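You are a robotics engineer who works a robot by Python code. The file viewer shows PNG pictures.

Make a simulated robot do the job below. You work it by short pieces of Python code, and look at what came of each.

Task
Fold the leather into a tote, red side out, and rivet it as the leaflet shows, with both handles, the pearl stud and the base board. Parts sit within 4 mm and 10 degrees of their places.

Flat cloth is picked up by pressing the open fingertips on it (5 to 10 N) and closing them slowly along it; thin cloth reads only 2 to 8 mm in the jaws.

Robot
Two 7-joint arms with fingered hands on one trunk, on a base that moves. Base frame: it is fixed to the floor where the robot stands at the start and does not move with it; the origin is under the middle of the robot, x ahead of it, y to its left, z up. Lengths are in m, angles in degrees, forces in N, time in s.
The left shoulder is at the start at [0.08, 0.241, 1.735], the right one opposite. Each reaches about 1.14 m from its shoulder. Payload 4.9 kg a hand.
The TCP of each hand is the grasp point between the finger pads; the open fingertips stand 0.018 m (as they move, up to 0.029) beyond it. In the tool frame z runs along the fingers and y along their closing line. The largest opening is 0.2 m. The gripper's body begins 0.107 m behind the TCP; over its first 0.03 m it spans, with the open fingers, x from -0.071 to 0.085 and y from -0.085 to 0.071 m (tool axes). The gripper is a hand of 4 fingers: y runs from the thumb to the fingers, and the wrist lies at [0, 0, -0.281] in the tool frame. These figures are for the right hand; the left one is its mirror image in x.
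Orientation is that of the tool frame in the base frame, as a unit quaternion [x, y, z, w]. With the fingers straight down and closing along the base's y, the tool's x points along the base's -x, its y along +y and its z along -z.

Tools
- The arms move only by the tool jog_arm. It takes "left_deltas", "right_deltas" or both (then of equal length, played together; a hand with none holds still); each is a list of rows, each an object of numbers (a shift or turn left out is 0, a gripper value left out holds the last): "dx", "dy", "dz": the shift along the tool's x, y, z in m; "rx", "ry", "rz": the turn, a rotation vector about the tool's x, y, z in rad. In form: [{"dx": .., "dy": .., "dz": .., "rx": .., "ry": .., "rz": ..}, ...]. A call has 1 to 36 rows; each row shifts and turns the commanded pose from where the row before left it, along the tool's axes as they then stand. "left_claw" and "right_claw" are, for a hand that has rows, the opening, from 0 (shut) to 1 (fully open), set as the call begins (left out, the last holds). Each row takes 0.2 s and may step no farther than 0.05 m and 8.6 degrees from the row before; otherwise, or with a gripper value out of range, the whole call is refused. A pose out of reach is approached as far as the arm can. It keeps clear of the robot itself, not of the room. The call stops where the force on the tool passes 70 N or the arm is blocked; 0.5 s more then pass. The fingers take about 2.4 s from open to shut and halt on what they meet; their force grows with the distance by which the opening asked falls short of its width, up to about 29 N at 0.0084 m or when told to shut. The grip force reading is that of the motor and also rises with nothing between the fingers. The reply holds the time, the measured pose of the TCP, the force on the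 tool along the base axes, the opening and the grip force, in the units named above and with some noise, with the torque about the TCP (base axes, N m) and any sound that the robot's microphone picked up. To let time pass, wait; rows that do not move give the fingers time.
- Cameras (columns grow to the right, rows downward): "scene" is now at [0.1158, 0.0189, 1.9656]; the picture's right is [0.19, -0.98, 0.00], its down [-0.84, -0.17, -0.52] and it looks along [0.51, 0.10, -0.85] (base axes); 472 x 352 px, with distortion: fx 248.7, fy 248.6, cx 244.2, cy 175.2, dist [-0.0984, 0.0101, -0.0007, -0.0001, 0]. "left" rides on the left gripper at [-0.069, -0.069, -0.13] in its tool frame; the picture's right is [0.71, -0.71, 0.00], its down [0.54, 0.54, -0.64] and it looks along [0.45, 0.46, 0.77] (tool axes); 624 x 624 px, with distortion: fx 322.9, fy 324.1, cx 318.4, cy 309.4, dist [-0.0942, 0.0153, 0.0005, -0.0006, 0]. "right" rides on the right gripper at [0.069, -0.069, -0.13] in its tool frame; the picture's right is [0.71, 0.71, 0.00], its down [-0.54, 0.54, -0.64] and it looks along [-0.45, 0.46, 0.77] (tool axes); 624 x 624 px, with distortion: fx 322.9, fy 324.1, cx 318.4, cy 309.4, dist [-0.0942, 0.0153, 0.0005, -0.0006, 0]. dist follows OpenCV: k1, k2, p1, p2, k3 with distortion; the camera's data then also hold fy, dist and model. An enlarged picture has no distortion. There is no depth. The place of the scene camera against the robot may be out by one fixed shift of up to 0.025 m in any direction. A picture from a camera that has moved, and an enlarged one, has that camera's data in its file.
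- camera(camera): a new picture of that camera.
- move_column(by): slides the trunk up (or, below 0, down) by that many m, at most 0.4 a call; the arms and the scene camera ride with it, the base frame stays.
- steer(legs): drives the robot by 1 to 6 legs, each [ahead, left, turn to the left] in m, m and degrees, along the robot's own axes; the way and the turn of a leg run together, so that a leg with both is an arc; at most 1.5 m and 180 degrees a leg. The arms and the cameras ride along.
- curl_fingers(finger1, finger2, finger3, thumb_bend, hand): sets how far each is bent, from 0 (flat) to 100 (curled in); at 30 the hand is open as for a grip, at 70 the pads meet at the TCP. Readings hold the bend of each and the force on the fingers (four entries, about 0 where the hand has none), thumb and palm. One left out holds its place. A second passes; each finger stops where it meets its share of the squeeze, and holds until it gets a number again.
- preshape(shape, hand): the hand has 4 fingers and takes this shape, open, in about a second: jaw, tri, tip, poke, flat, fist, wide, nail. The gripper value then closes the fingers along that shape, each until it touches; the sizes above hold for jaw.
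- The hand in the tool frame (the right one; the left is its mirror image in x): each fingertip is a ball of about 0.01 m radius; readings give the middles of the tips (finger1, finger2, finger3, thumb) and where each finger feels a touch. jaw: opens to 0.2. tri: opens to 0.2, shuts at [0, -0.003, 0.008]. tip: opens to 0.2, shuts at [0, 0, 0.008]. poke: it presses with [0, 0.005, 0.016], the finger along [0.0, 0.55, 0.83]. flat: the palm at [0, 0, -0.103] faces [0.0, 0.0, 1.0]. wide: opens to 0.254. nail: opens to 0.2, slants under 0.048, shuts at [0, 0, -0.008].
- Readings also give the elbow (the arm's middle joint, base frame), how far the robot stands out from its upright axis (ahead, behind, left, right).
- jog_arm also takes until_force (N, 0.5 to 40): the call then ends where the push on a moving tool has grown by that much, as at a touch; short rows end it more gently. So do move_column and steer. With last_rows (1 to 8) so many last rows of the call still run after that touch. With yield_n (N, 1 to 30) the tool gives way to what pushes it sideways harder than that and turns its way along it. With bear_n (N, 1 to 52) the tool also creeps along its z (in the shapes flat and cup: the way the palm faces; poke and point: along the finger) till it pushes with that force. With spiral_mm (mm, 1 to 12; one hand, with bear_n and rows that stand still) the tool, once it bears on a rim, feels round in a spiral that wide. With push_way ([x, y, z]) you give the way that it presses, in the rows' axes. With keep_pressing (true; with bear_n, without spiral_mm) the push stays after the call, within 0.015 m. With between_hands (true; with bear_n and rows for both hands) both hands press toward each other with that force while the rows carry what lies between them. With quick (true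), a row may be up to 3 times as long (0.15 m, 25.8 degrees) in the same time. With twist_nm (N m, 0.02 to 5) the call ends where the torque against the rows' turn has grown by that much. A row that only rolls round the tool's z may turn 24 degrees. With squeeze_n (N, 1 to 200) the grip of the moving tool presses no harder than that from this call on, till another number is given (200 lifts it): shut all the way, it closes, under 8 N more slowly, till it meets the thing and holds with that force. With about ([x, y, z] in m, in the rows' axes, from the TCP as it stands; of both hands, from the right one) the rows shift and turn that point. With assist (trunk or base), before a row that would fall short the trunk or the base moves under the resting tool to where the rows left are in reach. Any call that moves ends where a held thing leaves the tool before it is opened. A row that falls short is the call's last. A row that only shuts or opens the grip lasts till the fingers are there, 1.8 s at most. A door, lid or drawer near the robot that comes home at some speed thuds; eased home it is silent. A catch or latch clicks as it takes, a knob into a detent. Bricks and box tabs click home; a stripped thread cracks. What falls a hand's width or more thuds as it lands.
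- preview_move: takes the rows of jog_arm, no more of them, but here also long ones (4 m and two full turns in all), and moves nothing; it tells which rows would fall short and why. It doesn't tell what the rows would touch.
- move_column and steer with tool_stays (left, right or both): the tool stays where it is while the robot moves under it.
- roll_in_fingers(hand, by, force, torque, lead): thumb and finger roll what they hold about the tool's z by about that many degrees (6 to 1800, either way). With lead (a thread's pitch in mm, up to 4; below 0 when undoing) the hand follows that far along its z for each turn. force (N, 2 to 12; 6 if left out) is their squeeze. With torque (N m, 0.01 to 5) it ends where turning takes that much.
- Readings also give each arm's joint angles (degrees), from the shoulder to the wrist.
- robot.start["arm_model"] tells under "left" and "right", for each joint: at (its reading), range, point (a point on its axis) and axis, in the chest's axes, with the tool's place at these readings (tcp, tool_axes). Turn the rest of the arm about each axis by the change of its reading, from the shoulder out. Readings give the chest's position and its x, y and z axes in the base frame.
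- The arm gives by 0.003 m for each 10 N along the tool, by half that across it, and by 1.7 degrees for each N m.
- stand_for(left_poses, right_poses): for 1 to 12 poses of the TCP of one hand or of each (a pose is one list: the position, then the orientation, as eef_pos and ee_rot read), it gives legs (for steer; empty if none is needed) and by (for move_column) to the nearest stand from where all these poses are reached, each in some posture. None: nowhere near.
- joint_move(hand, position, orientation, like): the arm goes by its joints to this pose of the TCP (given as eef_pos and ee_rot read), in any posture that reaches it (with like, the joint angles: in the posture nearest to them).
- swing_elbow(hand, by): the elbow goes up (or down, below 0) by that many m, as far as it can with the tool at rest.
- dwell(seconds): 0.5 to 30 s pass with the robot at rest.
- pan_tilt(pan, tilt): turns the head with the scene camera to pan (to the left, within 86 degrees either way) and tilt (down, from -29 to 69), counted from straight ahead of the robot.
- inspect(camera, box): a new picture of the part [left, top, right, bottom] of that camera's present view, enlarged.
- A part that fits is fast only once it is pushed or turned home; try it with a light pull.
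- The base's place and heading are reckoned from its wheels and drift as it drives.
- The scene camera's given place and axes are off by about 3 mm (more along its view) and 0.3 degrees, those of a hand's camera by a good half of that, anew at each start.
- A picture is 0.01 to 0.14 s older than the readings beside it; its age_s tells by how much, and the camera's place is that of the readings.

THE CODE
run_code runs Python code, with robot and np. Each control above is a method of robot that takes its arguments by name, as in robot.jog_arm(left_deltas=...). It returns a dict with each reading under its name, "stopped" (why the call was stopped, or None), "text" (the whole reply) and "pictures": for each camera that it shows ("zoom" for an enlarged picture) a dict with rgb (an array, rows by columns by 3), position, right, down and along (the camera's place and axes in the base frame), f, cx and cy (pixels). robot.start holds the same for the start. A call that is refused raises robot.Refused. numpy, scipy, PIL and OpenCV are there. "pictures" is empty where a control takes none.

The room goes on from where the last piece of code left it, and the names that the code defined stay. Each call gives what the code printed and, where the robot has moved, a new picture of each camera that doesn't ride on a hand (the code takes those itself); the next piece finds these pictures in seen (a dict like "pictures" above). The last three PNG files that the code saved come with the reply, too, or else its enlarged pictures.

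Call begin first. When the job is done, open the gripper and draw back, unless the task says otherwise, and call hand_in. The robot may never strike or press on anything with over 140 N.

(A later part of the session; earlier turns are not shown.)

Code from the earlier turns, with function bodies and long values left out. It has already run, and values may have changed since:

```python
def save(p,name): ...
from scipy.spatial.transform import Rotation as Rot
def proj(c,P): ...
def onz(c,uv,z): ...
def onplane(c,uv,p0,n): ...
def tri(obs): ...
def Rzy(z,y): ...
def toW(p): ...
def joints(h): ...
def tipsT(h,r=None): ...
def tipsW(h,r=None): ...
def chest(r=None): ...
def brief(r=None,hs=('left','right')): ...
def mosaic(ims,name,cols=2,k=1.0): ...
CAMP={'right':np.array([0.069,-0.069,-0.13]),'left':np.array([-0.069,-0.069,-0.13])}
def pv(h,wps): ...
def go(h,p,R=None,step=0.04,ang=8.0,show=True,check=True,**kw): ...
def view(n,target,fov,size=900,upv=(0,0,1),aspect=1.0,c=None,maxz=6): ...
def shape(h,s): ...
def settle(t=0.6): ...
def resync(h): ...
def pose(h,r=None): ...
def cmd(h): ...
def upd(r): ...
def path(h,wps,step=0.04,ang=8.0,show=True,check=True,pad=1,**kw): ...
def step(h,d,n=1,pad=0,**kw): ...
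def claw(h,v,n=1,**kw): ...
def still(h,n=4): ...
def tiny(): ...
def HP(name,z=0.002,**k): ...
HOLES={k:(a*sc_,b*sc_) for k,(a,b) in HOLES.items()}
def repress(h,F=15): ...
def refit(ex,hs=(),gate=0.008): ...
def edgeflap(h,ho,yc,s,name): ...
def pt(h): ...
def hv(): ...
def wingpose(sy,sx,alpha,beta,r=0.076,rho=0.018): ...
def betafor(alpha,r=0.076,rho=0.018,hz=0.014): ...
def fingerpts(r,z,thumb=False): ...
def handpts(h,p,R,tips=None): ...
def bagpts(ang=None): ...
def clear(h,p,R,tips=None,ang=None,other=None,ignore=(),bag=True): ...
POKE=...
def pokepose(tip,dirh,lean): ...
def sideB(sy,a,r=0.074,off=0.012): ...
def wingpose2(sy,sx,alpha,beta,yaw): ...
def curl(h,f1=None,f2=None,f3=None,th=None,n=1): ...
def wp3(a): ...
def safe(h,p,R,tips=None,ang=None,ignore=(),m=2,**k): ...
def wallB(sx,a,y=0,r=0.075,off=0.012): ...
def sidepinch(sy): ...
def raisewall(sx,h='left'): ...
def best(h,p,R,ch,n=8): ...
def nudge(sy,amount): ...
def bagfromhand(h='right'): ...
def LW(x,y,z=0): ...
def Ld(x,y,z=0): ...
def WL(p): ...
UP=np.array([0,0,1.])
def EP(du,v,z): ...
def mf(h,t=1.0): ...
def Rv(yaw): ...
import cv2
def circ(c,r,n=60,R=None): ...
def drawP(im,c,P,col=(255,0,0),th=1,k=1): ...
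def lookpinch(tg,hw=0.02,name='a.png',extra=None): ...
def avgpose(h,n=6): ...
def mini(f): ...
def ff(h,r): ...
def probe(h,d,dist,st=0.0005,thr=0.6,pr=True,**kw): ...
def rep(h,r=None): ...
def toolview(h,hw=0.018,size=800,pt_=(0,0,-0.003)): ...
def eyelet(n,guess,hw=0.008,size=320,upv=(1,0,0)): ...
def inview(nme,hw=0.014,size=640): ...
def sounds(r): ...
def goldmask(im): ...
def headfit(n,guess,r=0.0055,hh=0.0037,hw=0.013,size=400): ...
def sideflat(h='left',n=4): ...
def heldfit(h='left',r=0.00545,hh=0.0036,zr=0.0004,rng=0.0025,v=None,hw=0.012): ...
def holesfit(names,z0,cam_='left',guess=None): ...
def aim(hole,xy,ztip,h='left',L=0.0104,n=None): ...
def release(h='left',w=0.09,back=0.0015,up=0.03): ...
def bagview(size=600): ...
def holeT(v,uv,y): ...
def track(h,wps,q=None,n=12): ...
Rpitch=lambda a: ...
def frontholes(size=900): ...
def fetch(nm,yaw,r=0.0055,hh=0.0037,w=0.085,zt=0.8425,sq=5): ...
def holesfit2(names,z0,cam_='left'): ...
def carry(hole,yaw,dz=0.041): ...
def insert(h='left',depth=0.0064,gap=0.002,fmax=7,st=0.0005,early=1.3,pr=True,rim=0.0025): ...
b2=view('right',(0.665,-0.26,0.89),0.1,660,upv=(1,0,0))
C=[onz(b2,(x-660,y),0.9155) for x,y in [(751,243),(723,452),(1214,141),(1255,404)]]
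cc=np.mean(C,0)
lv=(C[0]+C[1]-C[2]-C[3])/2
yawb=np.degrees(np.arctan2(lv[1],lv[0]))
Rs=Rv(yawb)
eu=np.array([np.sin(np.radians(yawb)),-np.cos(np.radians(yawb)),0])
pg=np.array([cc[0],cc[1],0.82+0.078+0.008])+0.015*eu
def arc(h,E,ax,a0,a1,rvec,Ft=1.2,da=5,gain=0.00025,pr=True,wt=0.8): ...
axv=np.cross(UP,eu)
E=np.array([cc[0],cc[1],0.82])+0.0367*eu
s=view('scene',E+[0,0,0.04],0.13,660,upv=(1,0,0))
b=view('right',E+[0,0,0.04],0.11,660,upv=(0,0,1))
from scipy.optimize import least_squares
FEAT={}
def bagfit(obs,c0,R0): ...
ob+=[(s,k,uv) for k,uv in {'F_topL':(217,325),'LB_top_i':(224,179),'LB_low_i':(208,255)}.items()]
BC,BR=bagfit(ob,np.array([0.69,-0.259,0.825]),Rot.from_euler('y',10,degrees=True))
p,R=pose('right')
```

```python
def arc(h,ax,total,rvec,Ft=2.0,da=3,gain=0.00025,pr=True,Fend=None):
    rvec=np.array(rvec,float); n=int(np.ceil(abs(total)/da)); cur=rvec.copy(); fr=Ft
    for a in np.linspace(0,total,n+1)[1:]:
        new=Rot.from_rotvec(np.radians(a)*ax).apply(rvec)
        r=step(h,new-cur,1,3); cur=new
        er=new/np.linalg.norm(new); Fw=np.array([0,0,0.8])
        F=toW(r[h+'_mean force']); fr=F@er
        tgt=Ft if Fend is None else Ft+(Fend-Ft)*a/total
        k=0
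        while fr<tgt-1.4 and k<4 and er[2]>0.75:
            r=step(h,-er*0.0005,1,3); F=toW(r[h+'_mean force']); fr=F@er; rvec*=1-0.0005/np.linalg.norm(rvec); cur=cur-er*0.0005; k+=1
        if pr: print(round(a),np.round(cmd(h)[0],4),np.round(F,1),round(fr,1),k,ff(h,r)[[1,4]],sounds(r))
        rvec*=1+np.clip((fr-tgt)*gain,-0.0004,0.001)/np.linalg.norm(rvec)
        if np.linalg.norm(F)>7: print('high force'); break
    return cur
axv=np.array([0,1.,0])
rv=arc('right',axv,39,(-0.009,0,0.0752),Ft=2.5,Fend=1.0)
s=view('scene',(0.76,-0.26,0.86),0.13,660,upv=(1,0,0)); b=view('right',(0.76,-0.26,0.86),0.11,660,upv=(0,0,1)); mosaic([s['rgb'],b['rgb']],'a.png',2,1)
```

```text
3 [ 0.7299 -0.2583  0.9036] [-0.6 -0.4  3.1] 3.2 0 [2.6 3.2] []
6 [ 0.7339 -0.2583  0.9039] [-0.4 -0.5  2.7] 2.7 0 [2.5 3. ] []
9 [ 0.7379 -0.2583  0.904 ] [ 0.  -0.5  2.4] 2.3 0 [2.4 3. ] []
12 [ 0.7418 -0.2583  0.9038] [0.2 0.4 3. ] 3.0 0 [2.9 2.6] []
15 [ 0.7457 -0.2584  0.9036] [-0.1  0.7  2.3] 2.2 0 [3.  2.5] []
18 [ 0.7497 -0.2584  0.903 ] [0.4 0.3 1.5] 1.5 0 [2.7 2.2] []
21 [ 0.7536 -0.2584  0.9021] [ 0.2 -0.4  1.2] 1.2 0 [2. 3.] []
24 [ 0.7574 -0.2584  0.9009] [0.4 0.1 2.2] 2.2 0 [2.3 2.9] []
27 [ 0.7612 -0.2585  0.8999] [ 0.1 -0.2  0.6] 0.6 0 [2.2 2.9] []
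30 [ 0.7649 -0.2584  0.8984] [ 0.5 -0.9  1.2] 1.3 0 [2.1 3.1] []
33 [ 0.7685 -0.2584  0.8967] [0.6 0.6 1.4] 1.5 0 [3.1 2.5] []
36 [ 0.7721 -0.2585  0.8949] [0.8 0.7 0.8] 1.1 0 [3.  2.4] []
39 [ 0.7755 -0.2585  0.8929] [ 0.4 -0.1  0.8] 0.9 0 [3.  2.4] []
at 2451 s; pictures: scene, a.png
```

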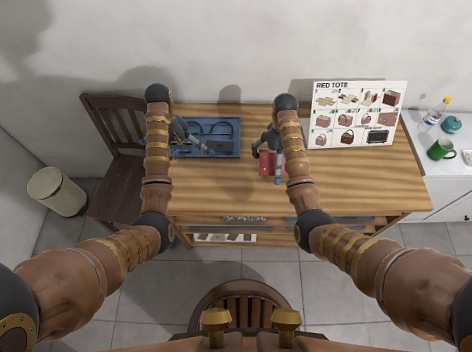

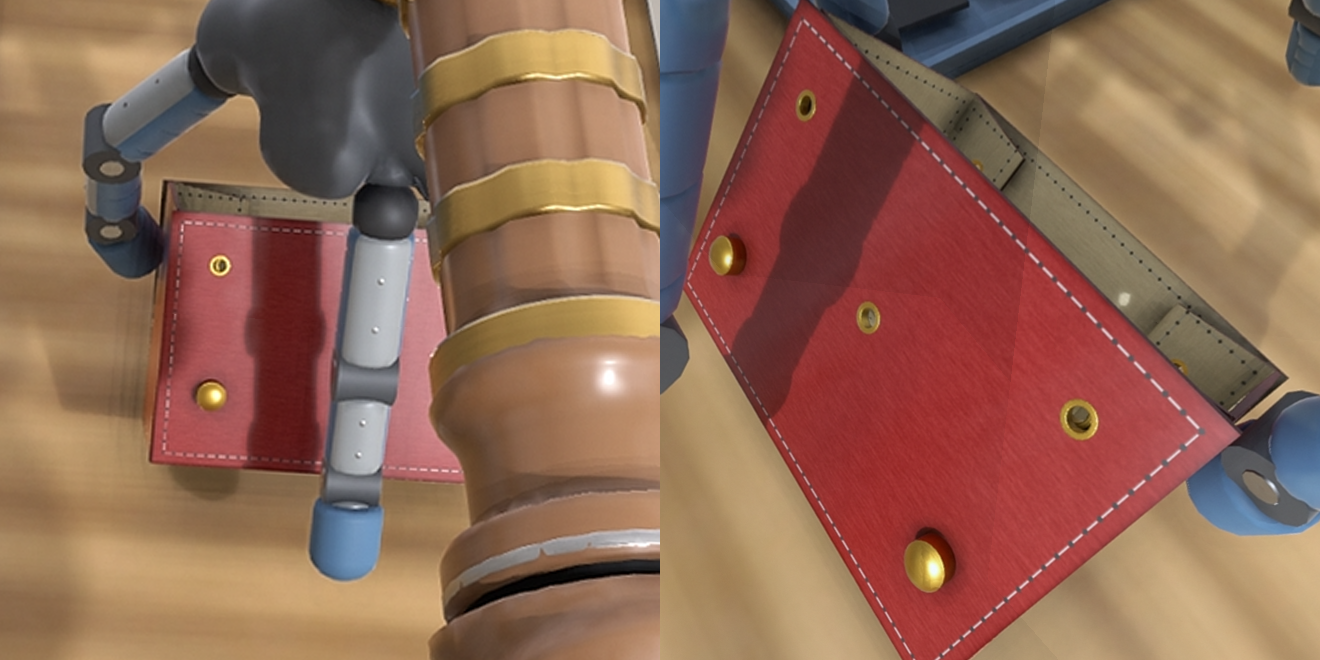

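```python
rv=arc('right',axv,24,rv,Ft=0.6,Fend=0.3,da=4)
print(rv)
for i in range(40):
    p=cmd('right')[0]; dz=0.002 if p[2]>0.856 else 0.0007
    r=step('right',(0.0002,0,-dz),1,3); F=toW(r['right_mean force'])
    if i%2==0 or F[2]>0.8: print(np.round(cmd('right')[0],4),np.round(F,1),ff('right',r),sounds(r))
    if F[2]>1.5 or p[2]<0.8445: break
s=view('scene',(0.77,-0.26,0.86),0.13,660,upv=(1,0,0)); b=view('right',(0.77,-0.26,0.86),0.11,660,upv=(0,0,1)); mosaic([s['rgb'],b['rgb']],'a.png',2,1)
```

```text
4 [ 0.7799 -0.2585  0.89  ] [ 0.2 -0.1  0.2] 0.3 0 [2.5 3. ] []
8 [ 0.7842 -0.2584  0.8867] [0.8 0.7 1.1] 1.4 0 [3.1 2.5] []
12 [ 0.7882 -0.2585  0.8832] [0.8 0.4 0.7] 1.0 0 [3.1 2.4] []
16 [ 0.792  -0.2585  0.8794] [0.3 0.4 0.2] 0.3 0 [3.  2.5] []
20 [ 0.7954 -0.2585  0.8753] [0.6 0.  0.1] 0.6 0 [2.7 3. ] []
24 [ 0.7985 -0.2584  0.871 ] [ 0.2 -0.3  0.2] 0.3 0 [2.4 3. ] []
[0.0636 0.     0.0426]
[ 0.7987 -0.2584  0.8689] [0.9 0.2 0.4] [0.  2.9 0.  0.1 2.6 0.1] []
[ 0.7991 -0.2584  0.8649] [ 0.6 -0.   0.2] [0.  2.7 0.  0.  2.8 0. ] []
[ 0.7996 -0.2583  0.8608] [ 0.2  0.4 -0.1] [0.1 2.9 0.  0.1 2.5 0. ] []
[ 0.8    -0.2582  0.8567] [0.3 0.1 0.2] [0.  2.6 0.  0.  2.6 0. ] []
[ 0.8003 -0.2581  0.854 ] [ 0.4 -0.   0.2] [0.  2.6 0.  0.  2.6 0. ] []
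[ 0.8008 -0.2581  0.8524] [ 0.3 -0.2  0.6] [0.  2.4 0.  0.  2.8 0.1] []
[ 0.8012 -0.258   0.851 ] [0.3 0.  0.9] [0.  2.5 0.  0.1 2.8 0.1] []
[ 0.8013 -0.258   0.8503] [-0.1  0.2  0.9] [0.  2.9 0.  0.  2.5 0. ] []
[ 0.8015 -0.2579  0.8497] [-0.  -0.   2.3] [0.  2.5 0.  0.  3.  0.1] []
at 2470 s; pictures: scene, a.png
```

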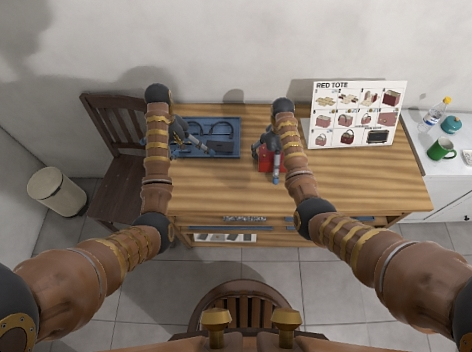

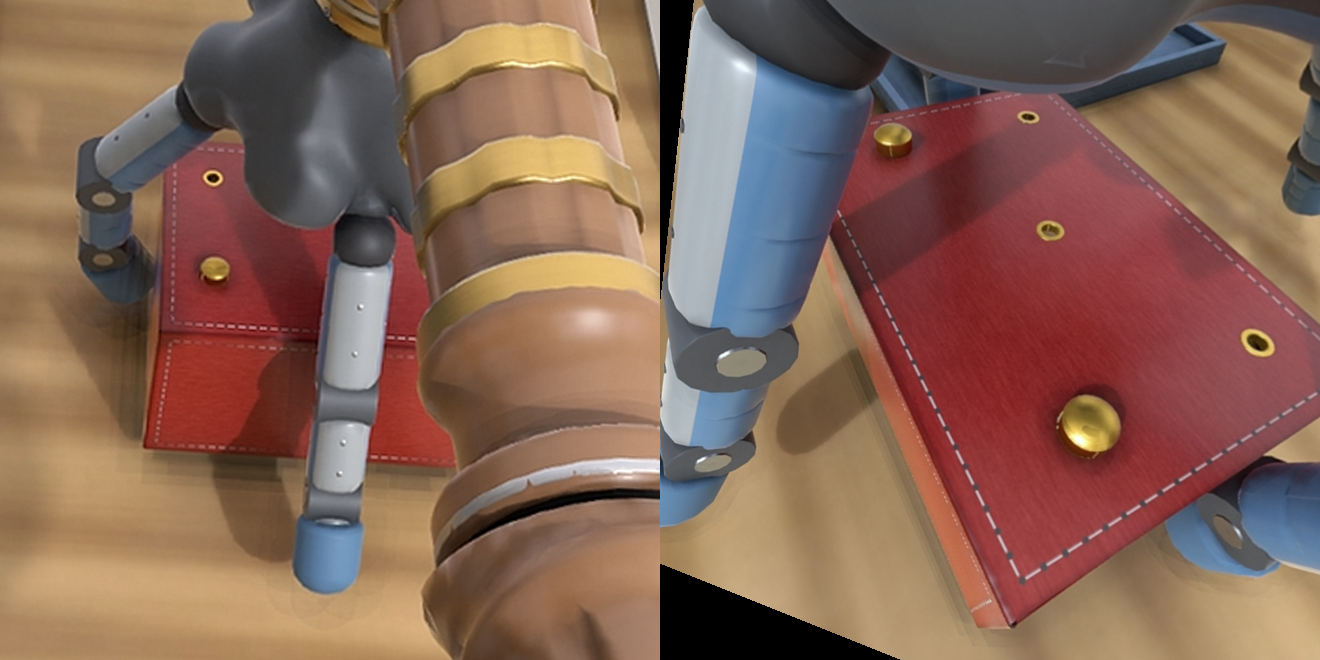

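```python
step('right',(0,0,0.0008),1,1); claw('right',0.88,4); rep('right')
step('right',(0,0,0.09),8,1); settle(0.5)
b=view('right',(0.78,-0.26,0.893),0.09,800,upv=(1,0,0)); save(b,'a.png'); print(b['position'])
```

```text
p [ 0.8014 -0.2579  0.8505] w 0.1771 gf 0.1 ff [0.  0.  0.  0.  0.1 0.1] F [ 0.03 -0.11 -0.26] touch None snd []
    tips [[0.1456, 0.0002, -0.0126], [0.0004, 0.0984, 0.0078], [-0.1388, -0.0001, -0.007], [0.0005, -0.0973, 0.0082]]
[ 0.735  -0.327   1.0693]
at 2476 s; pictures: scene, a.png
```

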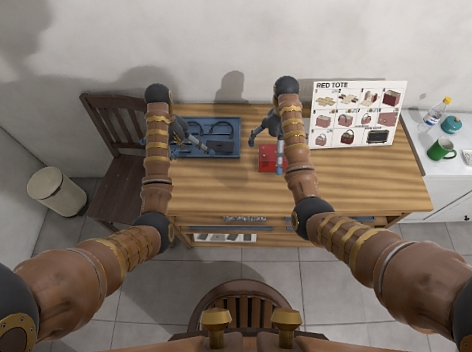

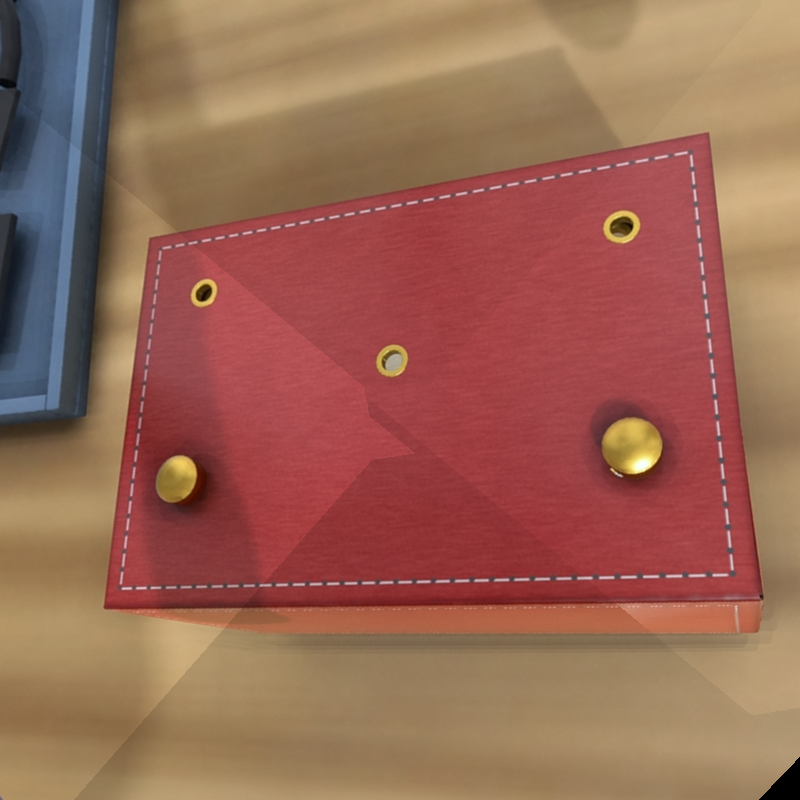

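```python
go('right',(0.72,-0.27,0.95),Rv(90),show=False)
r=robot.steer(legs=[[0.11,0,0]]); upd(r); print(r['stopped'],r['robot x, y, heading'],r['stands out'],sounds(r))
settle(1.0); resync('left'); resync('right'); brief(); print(chest())
ch=chest()
for p,yw in [((0.985,0.135,0.848),8),((0.985,-0.02,0.848),-10),((0.96,0.175,0.848),70),((0.87,-0.26,0.91),0),((0.80,-0.21,0.94),-90),((0.80,-0.31,0.94),-90)]:
    b_=best('left',p,Rv(yw),ch); print(p,b_[:1])
s=view('scene',(0.9,-0.05,0.84),0.3,1200,upv=(1,0,0),aspect=1.6); save(s,'a.png')
```

```text
None [0.2182, -0.0584, 23.9] [0.81, 0.3, 0.427, 0.341] []
t=2480.8 stopped=None
 left: p=[0.8694 0.1444 0.9412] z=[-0.003  0.003 -1.   ] y=[ 0.985 -0.17  -0.003] F=[ 0.3  0.5 -0.1] w=0.0172 gf=0.1 ff=[0.0, 0.1, 0.1, 0.0, 0.0, 0.0] j=[-4, 23, 9, 84, -4, -106, -16]
 right: p=[ 0.8312 -0.2662  0.95  ] z=[-0.005  0.003 -1.   ] y=[-0.     1.     0.003] F=[ 0.8 -0.8  0.3] w=0.1771 gf=0.1 ff=[0.0, 0.1, 0.0, 0.0, 0.0, 0.0] j=[-21, 18, 14, 92, -4, -110, -83]
 left_mean force: [0.22, -0.02, 0.19] | right_mean force: [0.27, 0.05, 0.05]
(array([ 0.1801, -0.1379,  1.5455]), array([[ 0.9998, -0.0194,  0.0042],
       [ 0.0194,  0.9998,  0.0005],
       [-0.0042, -0.0004,  1.    ]]))
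(0.985, 0.135, 0.848) [(33, [1, 44, 1, 35, -1, -79, 5])]
(0.985, -0.02, 0.848) [(27, [-10, 47, -2, 29, 1, -76, 0])]
(0.96, 0.175, 0.848) [(32, [0, 38, 12, 45, -8, -83, 61])]
(0.87, -0.26, 0.91) [(23, [-30, 37, -3, 55, 2, -92, 31])]
(0.8, -0.21, 0.94) [(29, [-69, 77, 118, 80, 99, 61, 72])]
(0.8, -0.31, 0.94) [(30, [-74, 53, 80, 68, 128, 85, 96])]
at 2481 s; pictures: scene, a.png
```

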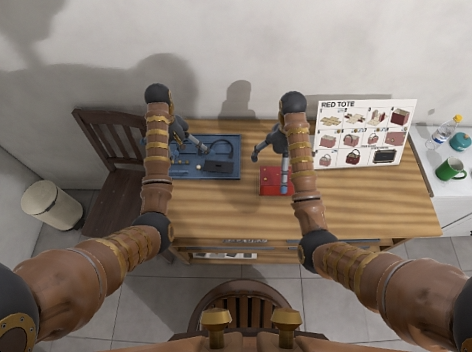

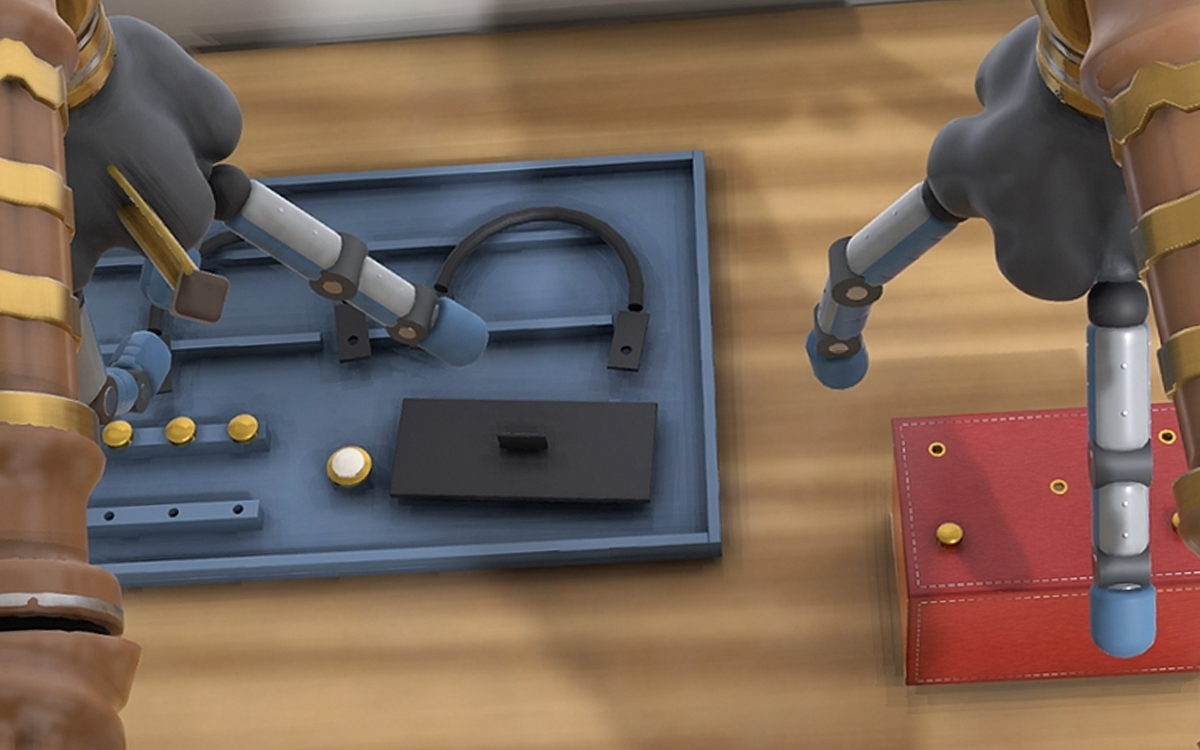

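```python
go('right',(0.72,-0.45,0.98),Rv(90)*Rot.from_euler('y',0,degrees=True),show=False,check=False) if False else None
Rpk,ppk=None,None
print(pv('right',[((0.72,-0.46,0.96),Rv(90))])[:200])
go('right',(0.74,-0.48,0.945),Rv(90),show=False); print(joints('right'))
VH=[]
for p,yw in [((0.90,0.05,0.92),0),((0.99,0.065,0.905),0)]:
    go('left',p,Rv(yw),show=False); settle(0.6)
    v=view('left',(0.955,-0.018,0.84),0.08,1100,upv=(1,0,0),aspect=1.25); VH.append(v); print(v['position'],joints('left'))
save(VH[0],'a.png'); save(VH[1],'b.png')
```

```text
every row is in reach
right fingertips at the last pose, as now bent (base frame): [[0.709, -0.199, 0.972], [0.805, -0.052, 0.952], [0.972, -0.087, 0.968], [0.882, -0.232, 0.952]]
[  -5.2    6.9   20.1  106.2   -2.5 -112.4 -104.8]
[ 0.8319 -0.0211  1.0506] [ -11.7   26.5    8.5   75.2   -4.1 -101.1    2.3]
[ 0.922  -0.005   1.0354] [ -7.7  41.1   8.2  48.6  -5.2 -89.    0.5]
at 2486 s; pictures: scene, a.png, b.png
```

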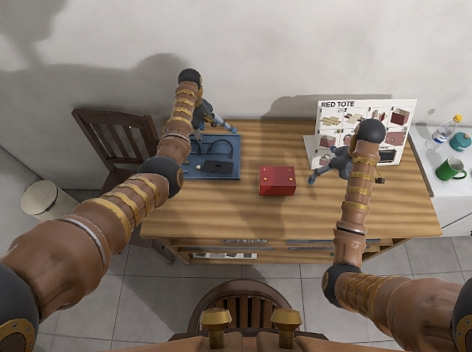

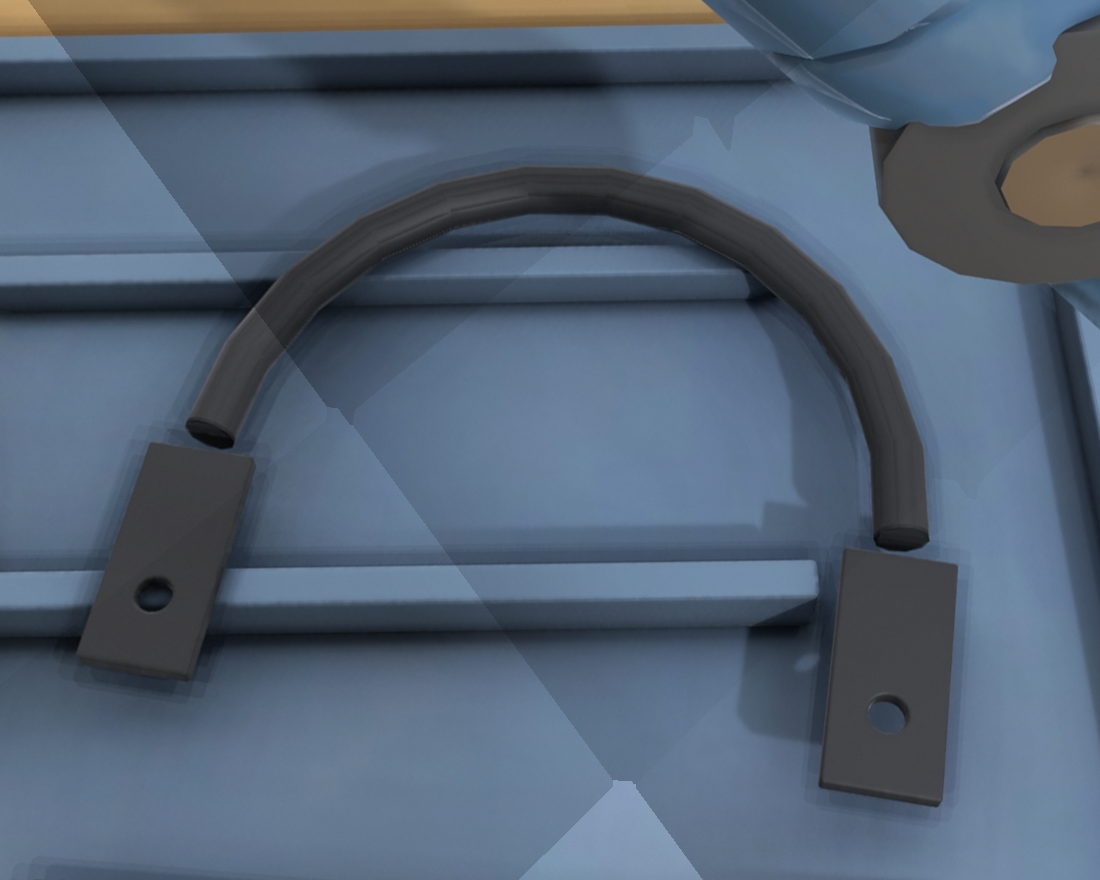

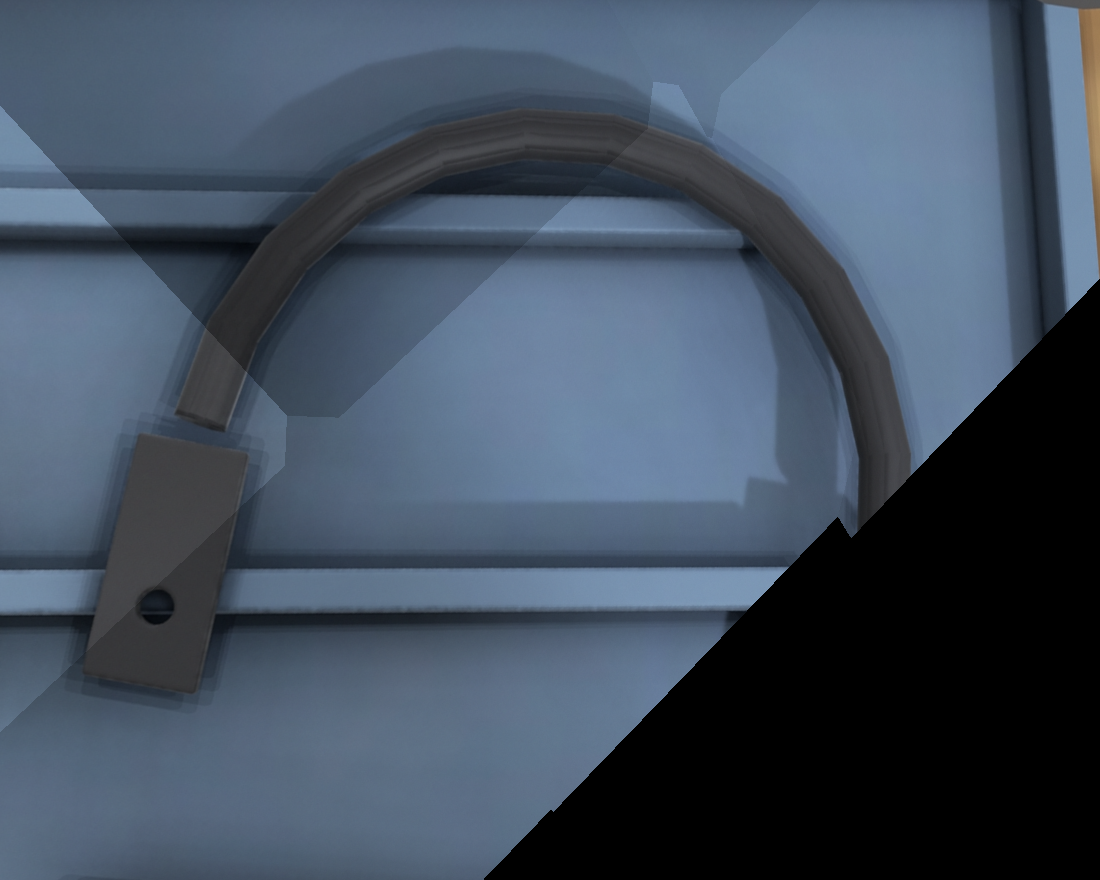

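```python
go('right',(0.68,-0.47,0.95),Rv(90)*Rot.identity(),show=False) if pv('right',[((0.68,-0.47,0.95),Rv(90))]).startswith('every') else print('no')
a_,b_=VH
for nme,pa,pb in [('hole',(154,594),(155.5,606)),('c1',(151,443),(140,434)),('c2',(255,458),(248,453)),('c3',(79,655),(86,672)),('c4',(189,674),(195,689)),('ropeend',(210,433),(201,420)),('apex',(560,190),(555,135)),('vtx',(300,290),(287,254)),('rail',(740,268),(740,228)),('railn',(500,602),(500,612))]:
    print(nme,tri([(a_,pa),(b_,pb)]))
zt=0.8385
print('R hole',onz(a_,(888.5,713),zt),'L hole',onz(a_,(154,594),zt), np.linalg.norm(onz(a_,(888.5,713),zt)-onz(a_,(154,594),zt)))
for uv in [(845,548),(958,563),(821,781),(941,801)]: print(onz(a_,uv,zt))
tiny(); rep('right')
```

```text
hole (array([0.9308, 0.0371, 0.8397]), [array([-1.5,  0.1]), array([ 1.5, -0.2])])
c1 (array([0.9553, 0.0405, 0.8394]), [array([-1.3,  0. ]), array([ 1.3, -0.1])])
c2 (array([0.9527, 0.0251, 0.8392]), [array([-1.7,  0.1]), array([ 1.7, -0.2])])
c3 (array([0.9217, 0.0461, 0.8399]), [array([-1.1,  0. ]), array([ 1.1, -0.1])])
c4 (array([0.9194, 0.0313, 0.8385]), [array([-2.1,  0.1]), array([ 2. , -0.3])])
ropeend (array([0.9576, 0.0323, 0.8381]), [array([-0.9,  0. ]), array([ 1. , -0.1])])
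apex (array([ 1.0027, -0.0193,  0.8378]), [array([-2.1,  0.5]), array([ 2.2, -0.5])])
vtx (array([0.9824, 0.0206, 0.8394]), [array([-0.7,  0.1]), array([ 0.7, -0.1])])
rail (array([ 0.9896, -0.0481,  0.8342]), [array([-0.3,  0.1]), array([ 0.3, -0.1])])
railn (array([ 0.9302, -0.011 ,  0.8378]), [array([-0.2,  0. ]), array([ 0.2, -0. ])])
R hole [ 0.9133 -0.0632  0.8385] L hole [0.9314 0.0372 0.8385] 0.1020181352971447
[ 0.9378 -0.0596  0.8385]
[ 0.9354 -0.0751  0.8385]
[ 0.9039 -0.0534  0.8385]
[ 0.9012 -0.0687  0.8385]
p [ 0.6798 -0.4702  0.9497] w 0.1771 gf 0.0 ff [0.  0.1 0.  0.  0.  0.1] F [-0.11  0.24  0.07] touch None snd []
    tips [[0.1456, 0.0002, -0.0126], [0.0004, 0.0984, 0.0078], [-0.1402, 0.0, -0.0081], [0.0005, -0.0973, 0.0082]]
at 2489 s; pictures: scene, tiny.png
```

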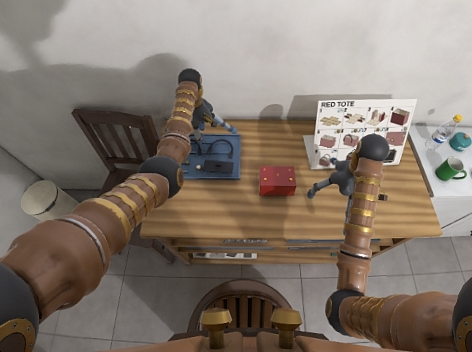

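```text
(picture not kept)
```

```python
def eyeobs(cam_,names,c,R,hw=0.009):
    out=[];ims={}
    for k in names:
        try: v,uv,e,o=eyelet(cam_,c+R.apply(FEAT[k]),hw,400)
        except Exception as ex: continue
        ims[k]=o
        if uv is not None: out.append((v,k,uv))
    return out,ims
# first guess of the lying bag, from the right camera's picture before the drive
g={'F_topL':onz(b,(204,293),0.893),'F_topR':onz(b,(622,226),0.893),'F_mid':onz(b,(392,360),0.8947)}; print(g)
BR=Rot.from_euler('y',94,degrees=True); BC=g['F_mid']-BR.apply(FEAT['F_mid'])+[0.002,0.004,0]
OBS=[];tiles=[]
for k in ['F_topL','F_topR']:
    h=BC+BR.apply(FEAT[k]); nrm=BR.apply((-1,0,0)); cpos=h+nrm*0.165
    if k=='F_topL': go('left',(0.92,0.0,0.94),Rv(0),show=False)
    go('left',cpos+[0.069,0.069,-0.13],Rv(0),show=False); settle(0.6)
    o,ims=eyeobs('left',['F_topL','F_topR','F_mid'],BC,BR); OBS+=o; tiles.append(ims[k]); print([x[1] for x in o],cmd('left')[0])
BC,BR=bagfit(OBS,BC,BR)
mosaic(tiles,'a.png',2,1.5)
```

```text
{'F_topL': array([ 0.8125, -0.2066,  0.893 ]), 'F_topR': array([ 0.8138, -0.3109,  0.893 ]), 'F_mid': array([ 0.7889, -0.2588,  0.8947])}
['F_topL'] [ 0.8958 -0.1352  0.9275]
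['F_topL', 'F_topR', 'F_mid'] [ 0.8951 -0.2363  0.9267]
bag c [ 0.7335 -0.26    0.8631] x [-0.038 -0.022 -0.999] y [-0.015  1.    -0.021] z [ 0.999  0.014 -0.038] res mm [ 0.2 -0.2 -0.   0.2 -0.2 -0.   0.   0. ]
at 2494 s; pictures: scene, a.png
```

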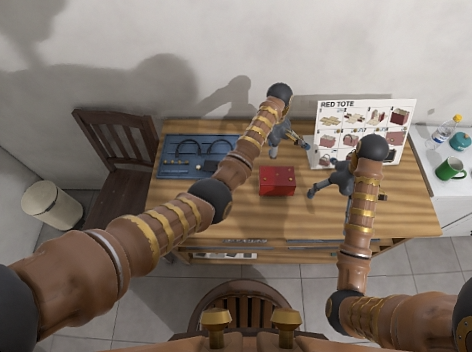

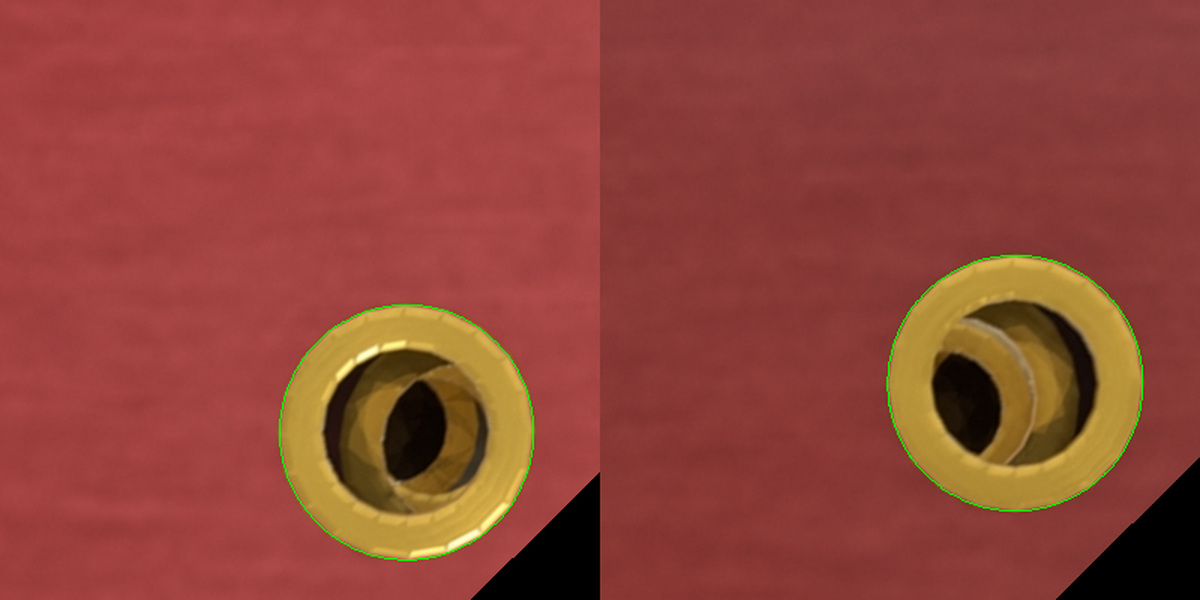

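```python
print(POKE)
go('left',(0.90,-0.15,0.96),Rv(0),show=False)
shape('left','poke'); print(tipsT('left'))
path('left',[((0.90,-0.15,0.96),Rv(-90)),((0.88,-0.2,0.95),Rv(-179))],show=False); print(joints('left'))
def BP(x,y,z): return BC+BR.apply((x,y,z))
go('left',BP(-0.0367,0.055,0.0965)+[0.025,0,0.02],Rv(-179),show=False); settle(0.5); print(joints('left'))
a=view('left',BP(-0.02,0.0,0.0965),0.085,1300,upv=(0,0,1),aspect=1.6); save(a,'a.png'); print(a['position'])
```

```text
{'right': array([[ 0.034,  0.   , -0.038],
       [ 0.   ,  0.035, -0.038],
       [-0.034,  0.   , -0.038],
       [ 0.   ,  0.   ,  0.008]]), 'left': array([[-0.034,  0.   , -0.038],
       [ 0.   ,  0.035, -0.038],
       [ 0.034,  0.   , -0.038],
       [ 0.   ,  0.   ,  0.008]])}
[[-0.0323 -0.0004 -0.0356]
 [ 0.      0.0306 -0.0382]
 [ 0.032  -0.0004 -0.0353]
 [-0.0002  0.0029  0.0069]]
[  -9.3   36.6  -31.4   67.3   18.1  -99.  -141.9]
[  -9.2   33.   -32.3   68.3   16.9  -96.4 -140.9]
[ 0.9224 -0.1317  1.0453]
at 2504 s; pictures: scene, a.png
```

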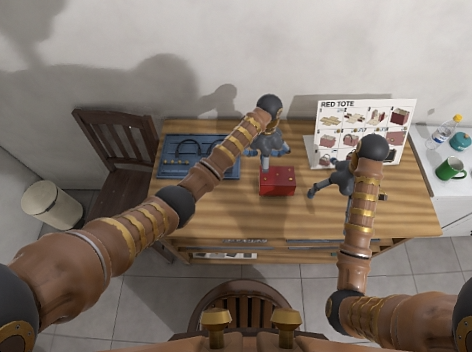

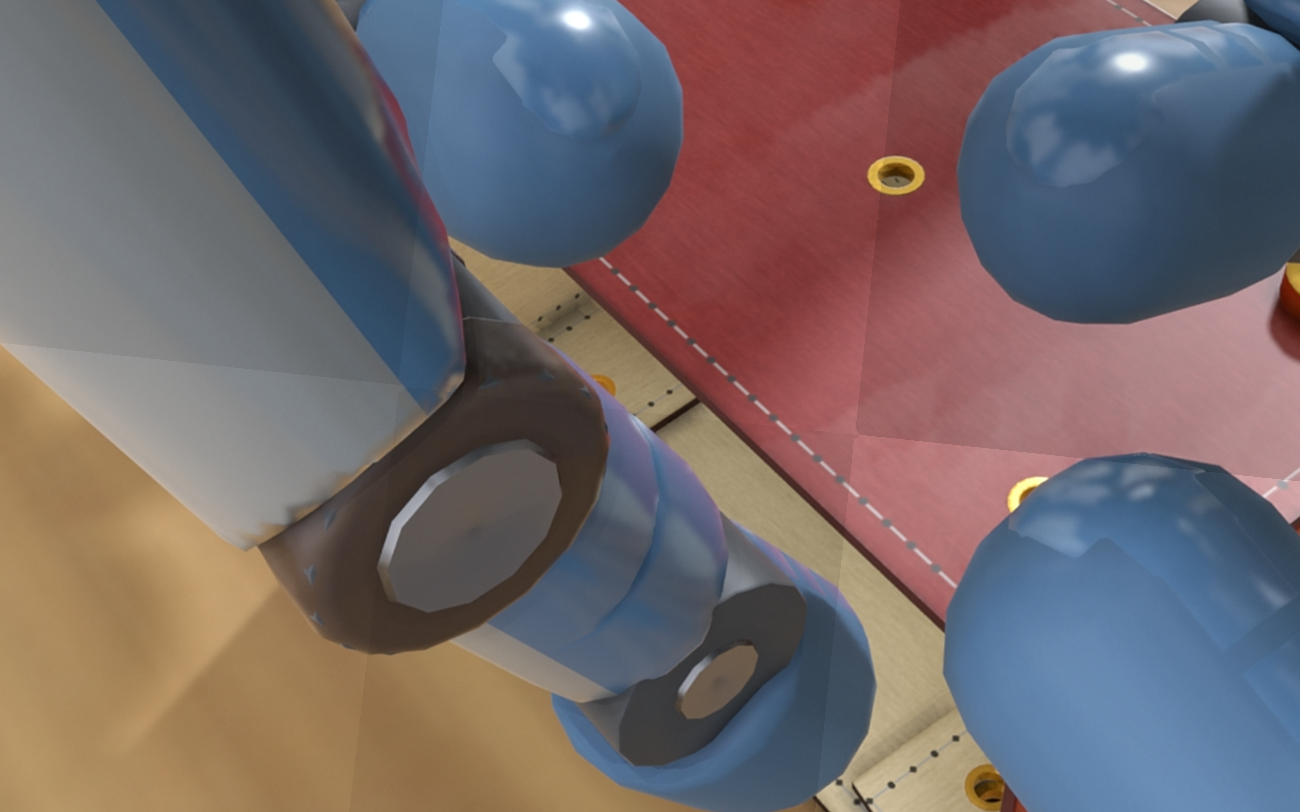

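```python
Rn=Rv(-179)
def tipgo(h,tip,R,off=(0,0.001,0.0075),**kw): return go(h,np.array(tip)-R.apply(off),R,show=False,**kw)
ey=BR.apply((0,1,0)); ey[2]=0
tipgo('left',BP(-0.012,0.045,0.0965+0.022)+[0,0,0.04],Rn)
tipgo('left',BP(-0.012,0.045,0.0965+0.022),Rn,step=0.01); rep('left')
r=tipgo('left',BP(-0.012,0.048,0.0965+0.002),Rn,step=0.004); rep('left')
r=probe('left',ey,0.012,st=0.0007,thr=0.3)
print(BR.inv().apply(tipsW('left')[3]-BC))
s=view('scene',BP(-0.03,0,0.07),0.1,700,upv=(1,0,0)); save(s,'a.png')
```

```text
p [ 0.8523 -0.2134  0.8772] w 0.0 gf 0.1 ff [0.  0.9 0.  0.  0.  0. ] F [-0.26  0.31  1.2 ] touch [None, [-0.0005, 0.0609, -0.0193], None, None] snd []
    tips [[-0.0336, -0.0003, -0.0392], [0.0001, 0.0339, -0.038], [0.0344, 0.0001, -0.0387], [0.0, 0.0002, 0.0083]]
p [ 0.8327 -0.2103  0.8779] w 0.0 gf 0.0 ff [0.1 6.3 0.  0.  0.1 0. ] F [ 1.72 -0.76  6.34] touch [None, [-0.0005, 0.0598, -0.0202], None, None] snd []
    tips [[-0.0336, -0.0003, -0.0392], [0.0004, 0.0347, -0.0395], [0.0344, 0.0001, -0.0387], [0.0, 0.0002, 0.0083]]
[ 0.8326 -0.2096  0.8779] F [ 0.35  0.14 -0.3 ] ff [0.1 6.1 0.1 0.1 0.  0. ] [None, [0.0004, 0.0586, -0.0205], None, None]
[-0.0138  0.0477  0.1   ]
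at 2510 s; pictures: scene, a.png
```

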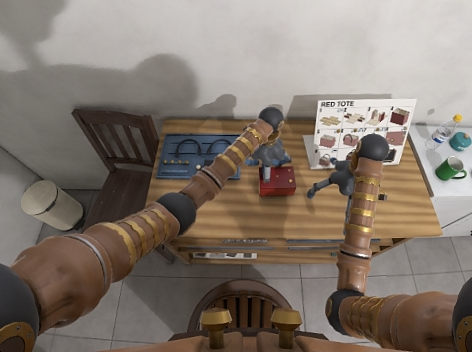

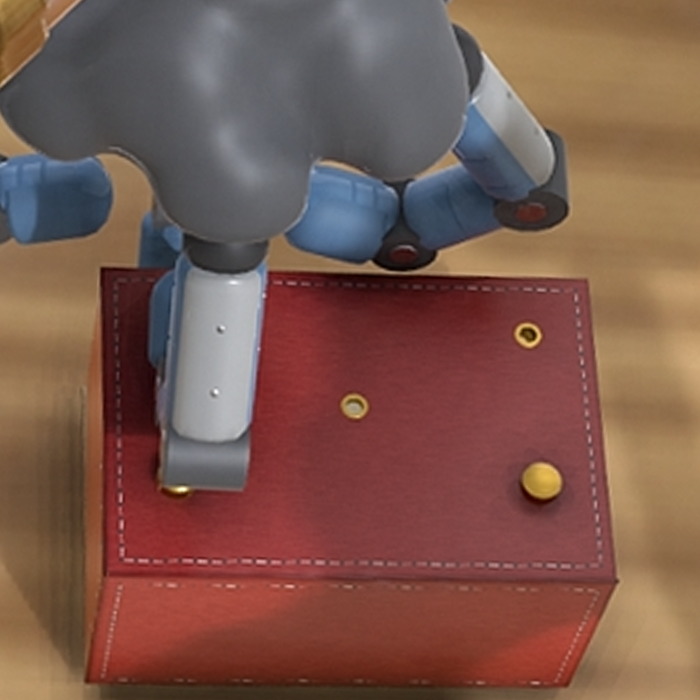

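```python
step('left',(0.002,0,0.006),3,1); rep('left')
step('left',(0.02,0,0.004),3,0); step('left',(0,0,0.045),4,0)
def overhead(k,R,dist=0.175,names=('F_topL','F_topR','F_mid'),hw=0.012,side=-1,h='left'):
    hp=BC+BR.apply(FEAT[k]); nrm=BR.apply((side,0,0)); cpos=hp+nrm*dist
    go(h,cpos-R.apply(CAMP[h] if isinstance(CAMP,dict) else CAMP),R,show=False); settle(0.6)
    o,ims=eyeobs(h,names,BC,BR,hw)
    got=[x for x in o if x[1]==k]
    if got:
        v,_,uv=got[0]; P=onplane(v,uv,hp,nrm); t=view(h,P,0.005,500,upv=(1,0,0))['rgb']
    else: t=cv2.resize(ims[k],(500,500))
    return o,t
print(CAMP)
o1,t1=overhead('F_topL',Rn); o2,t2=overhead('F_topR',Rn); print([x[1] for x in o1],[x[1] for x in o2])
mosaic([t1,t2],'a.png',2,1)
if len(o1+o2)>=3: BC,BR=bagfit(o1+o2,BC,BR)
```

```text
p [ 0.8348 -0.2094  0.8836] w 0.0 gf 0.1 ff [0.  0.1 0.  0.  0.  0.1] F [ 0.12 -0.14  0.15] touch None snd []
    tips [[-0.0336, -0.0003, -0.0392], [0.0002, 0.0352, -0.0389], [0.0344, 0.0001, -0.0387], [0.0, 0.0002, 0.0083]]
{'right': array([ 0.069, -0.069, -0.13 ]), 'left': array([-0.069, -0.069, -0.13 ])}
['F_topL', 'F_topR', 'F_mid'] ['F_topR', 'F_mid']
bag c [ 0.7391 -0.2571  0.8589] x [ 0.058  0.079 -0.995] y [-0.06   0.995  0.076] z [0.996 0.056 0.063] res mm [-0.   0.  -0.   0.1 -0.   0.2  0.1 -0.1 -0.1 -0.1]
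at 2518 s; pictures: scene, a.png
```

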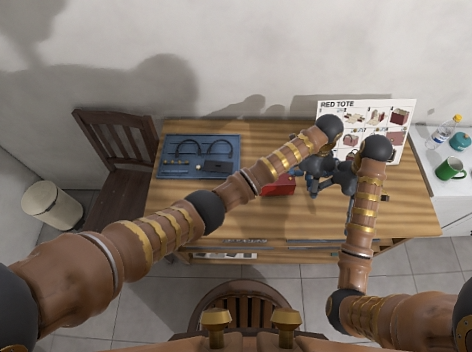

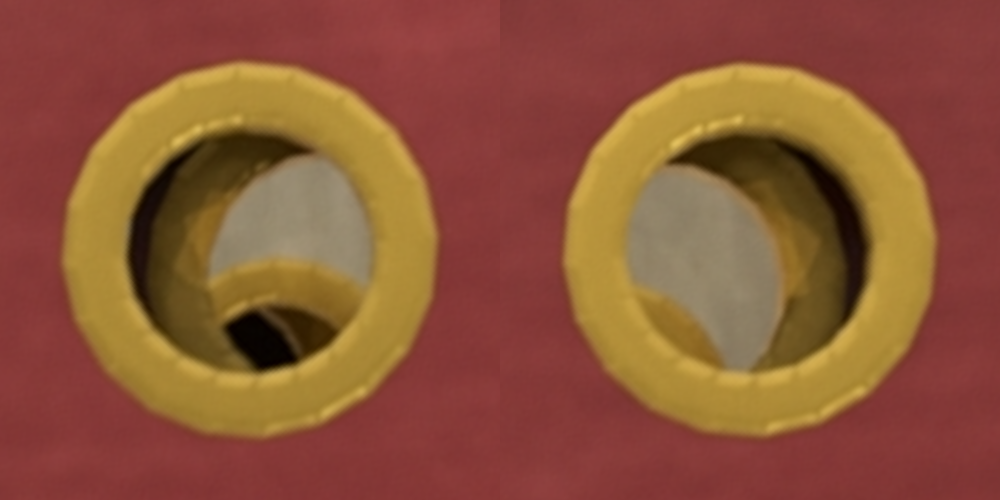

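```python
rep('left'); rep('right')
go('left',(0.82,-0.16,0.945),Rn,show=False)
shape('right','poke')
def Rpoke(az,tilt):
    a=np.radians(az); t=np.radians(tilt); z=np.array([np.cos(a)*np.sin(t),np.sin(a)*np.sin(t),-np.cos(t)]); y=np.array([-np.cos(a)*np.cos(t),-np.sin(a)*np.cos(t),-np.sin(t)])
    return Rzy(z,y)
print(joints('right'))
for az in (20,40,55):
    print(az,pv('right',[((0.70,-0.42,0.97),Rpoke(az,55))])[:60], best('right',(0.80,-0.31,0.905),Rpoke(az,58),chest())[:2])
def bagfit2(obs,c0,R0,pitch0=None,wp=0.3):
    def res(x):
        R=Rot.from_rotvec(x[3:])*R0
        e=np.concatenate([(proj(v,c0+x[:3]+R.apply(FEAT[k]))-np.array(uv))/v['f']*np.linalg.norm(c0-v['position'])*1000 for v,k,uv in obs])
        pr=[np.degrees(R.apply((0,1,0))[2])*1.0]
        if pitch0 is not None: pr.append((np.degrees(R.apply((0,0,1))[2])-pitch0)*wp)
        return np.r_[e,pr]
    s_=least_squares(res,np.zeros(6),x_scale=[1,1,1,10,10,10])
    R=Rot.from_rotvec(s_.x[3:])*R0; c=c0+s_.x[:3]
    print('bag c',np.round(c,4),'y',np.round(R.apply((0,1,0)),3),'z',np.round(R.apply((0,0,1)),3),'res mm',np.round(s_.fun,1))
    return c,R
BC,BR=bagfit2(o1,BC,BR,-3); print(BP(*FEAT['F_topL']),BP(*FEAT['F_topR']))
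tiny()
```

```text
p [ 0.7517 -0.3755  0.9428] w 0.0 gf 0.0 ff [0.  0.  0.1 0.  0.  0.1] F [ 0.29 24.49  1.22] touch [None, [0.007, 0.0696, -0.0372], None, None] snd []
    tips [[-0.0336, -0.0003, -0.0392], [-0.0012, 0.034, -0.0389], [0.0344, 0.0001, -0.0387], [0.0, 0.0002, 0.0083]]
p [ 0.6798 -0.4702  0.9497] w 0.1751 gf 0.1 ff [0.1 0.  0.  0.  0.  0. ] F [ -0.69 -28.2   -1.87] touch [None, [-0.002, 0.1083, -0.0293], None, None] snd []
    tips [[0.1456, 0.0002, -0.0126], [0.0005, 0.096, 0.0092], [-0.1402, 0.0, -0.0081], [0.0005, -0.0973, 0.0082]]
[  -6.    -1.    19.4  115.5    0.4 -114.3 -101.9]
20 every row is in reach
right fingertips at the last pose, as  [(41, [38, -20, -24, 106, 35, -43, 126]), (17, [-90, -42, 45, 106, -20, -29, -120])]
40 every row is in reach
right fingertips at the last pose, as  [(47, [17, -11, -2, 100, 52, -59, 111]), (15, [-53, 52, 132, 100, 12, -94, 58])]
55 right hand would fall short: row 17, 18, 19 (row 17: joint 2 [(41, [11, -4, 6, 94, 57, -74, 100]), (18, [75, 57, -129, 94, -60, 11, -78])]
bag c [ 0.7349 -0.261   0.8633] y [-0.064  0.998  0.   ] z [ 0.996  0.064 -0.054] res mm [ 0.   0.   0.  -0.  -0.1 -0.   0.  -0. ]
[ 0.8106 -0.2051  0.8958] [ 0.8172 -0.3069  0.8957]
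at 2523 s; pictures: scene, tiny.png
```

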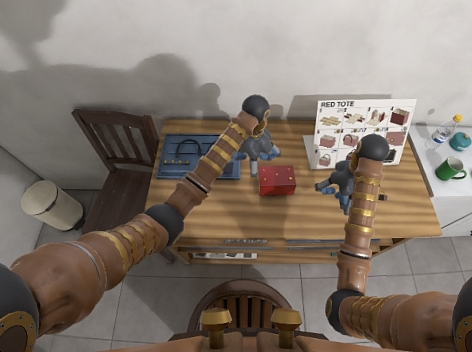

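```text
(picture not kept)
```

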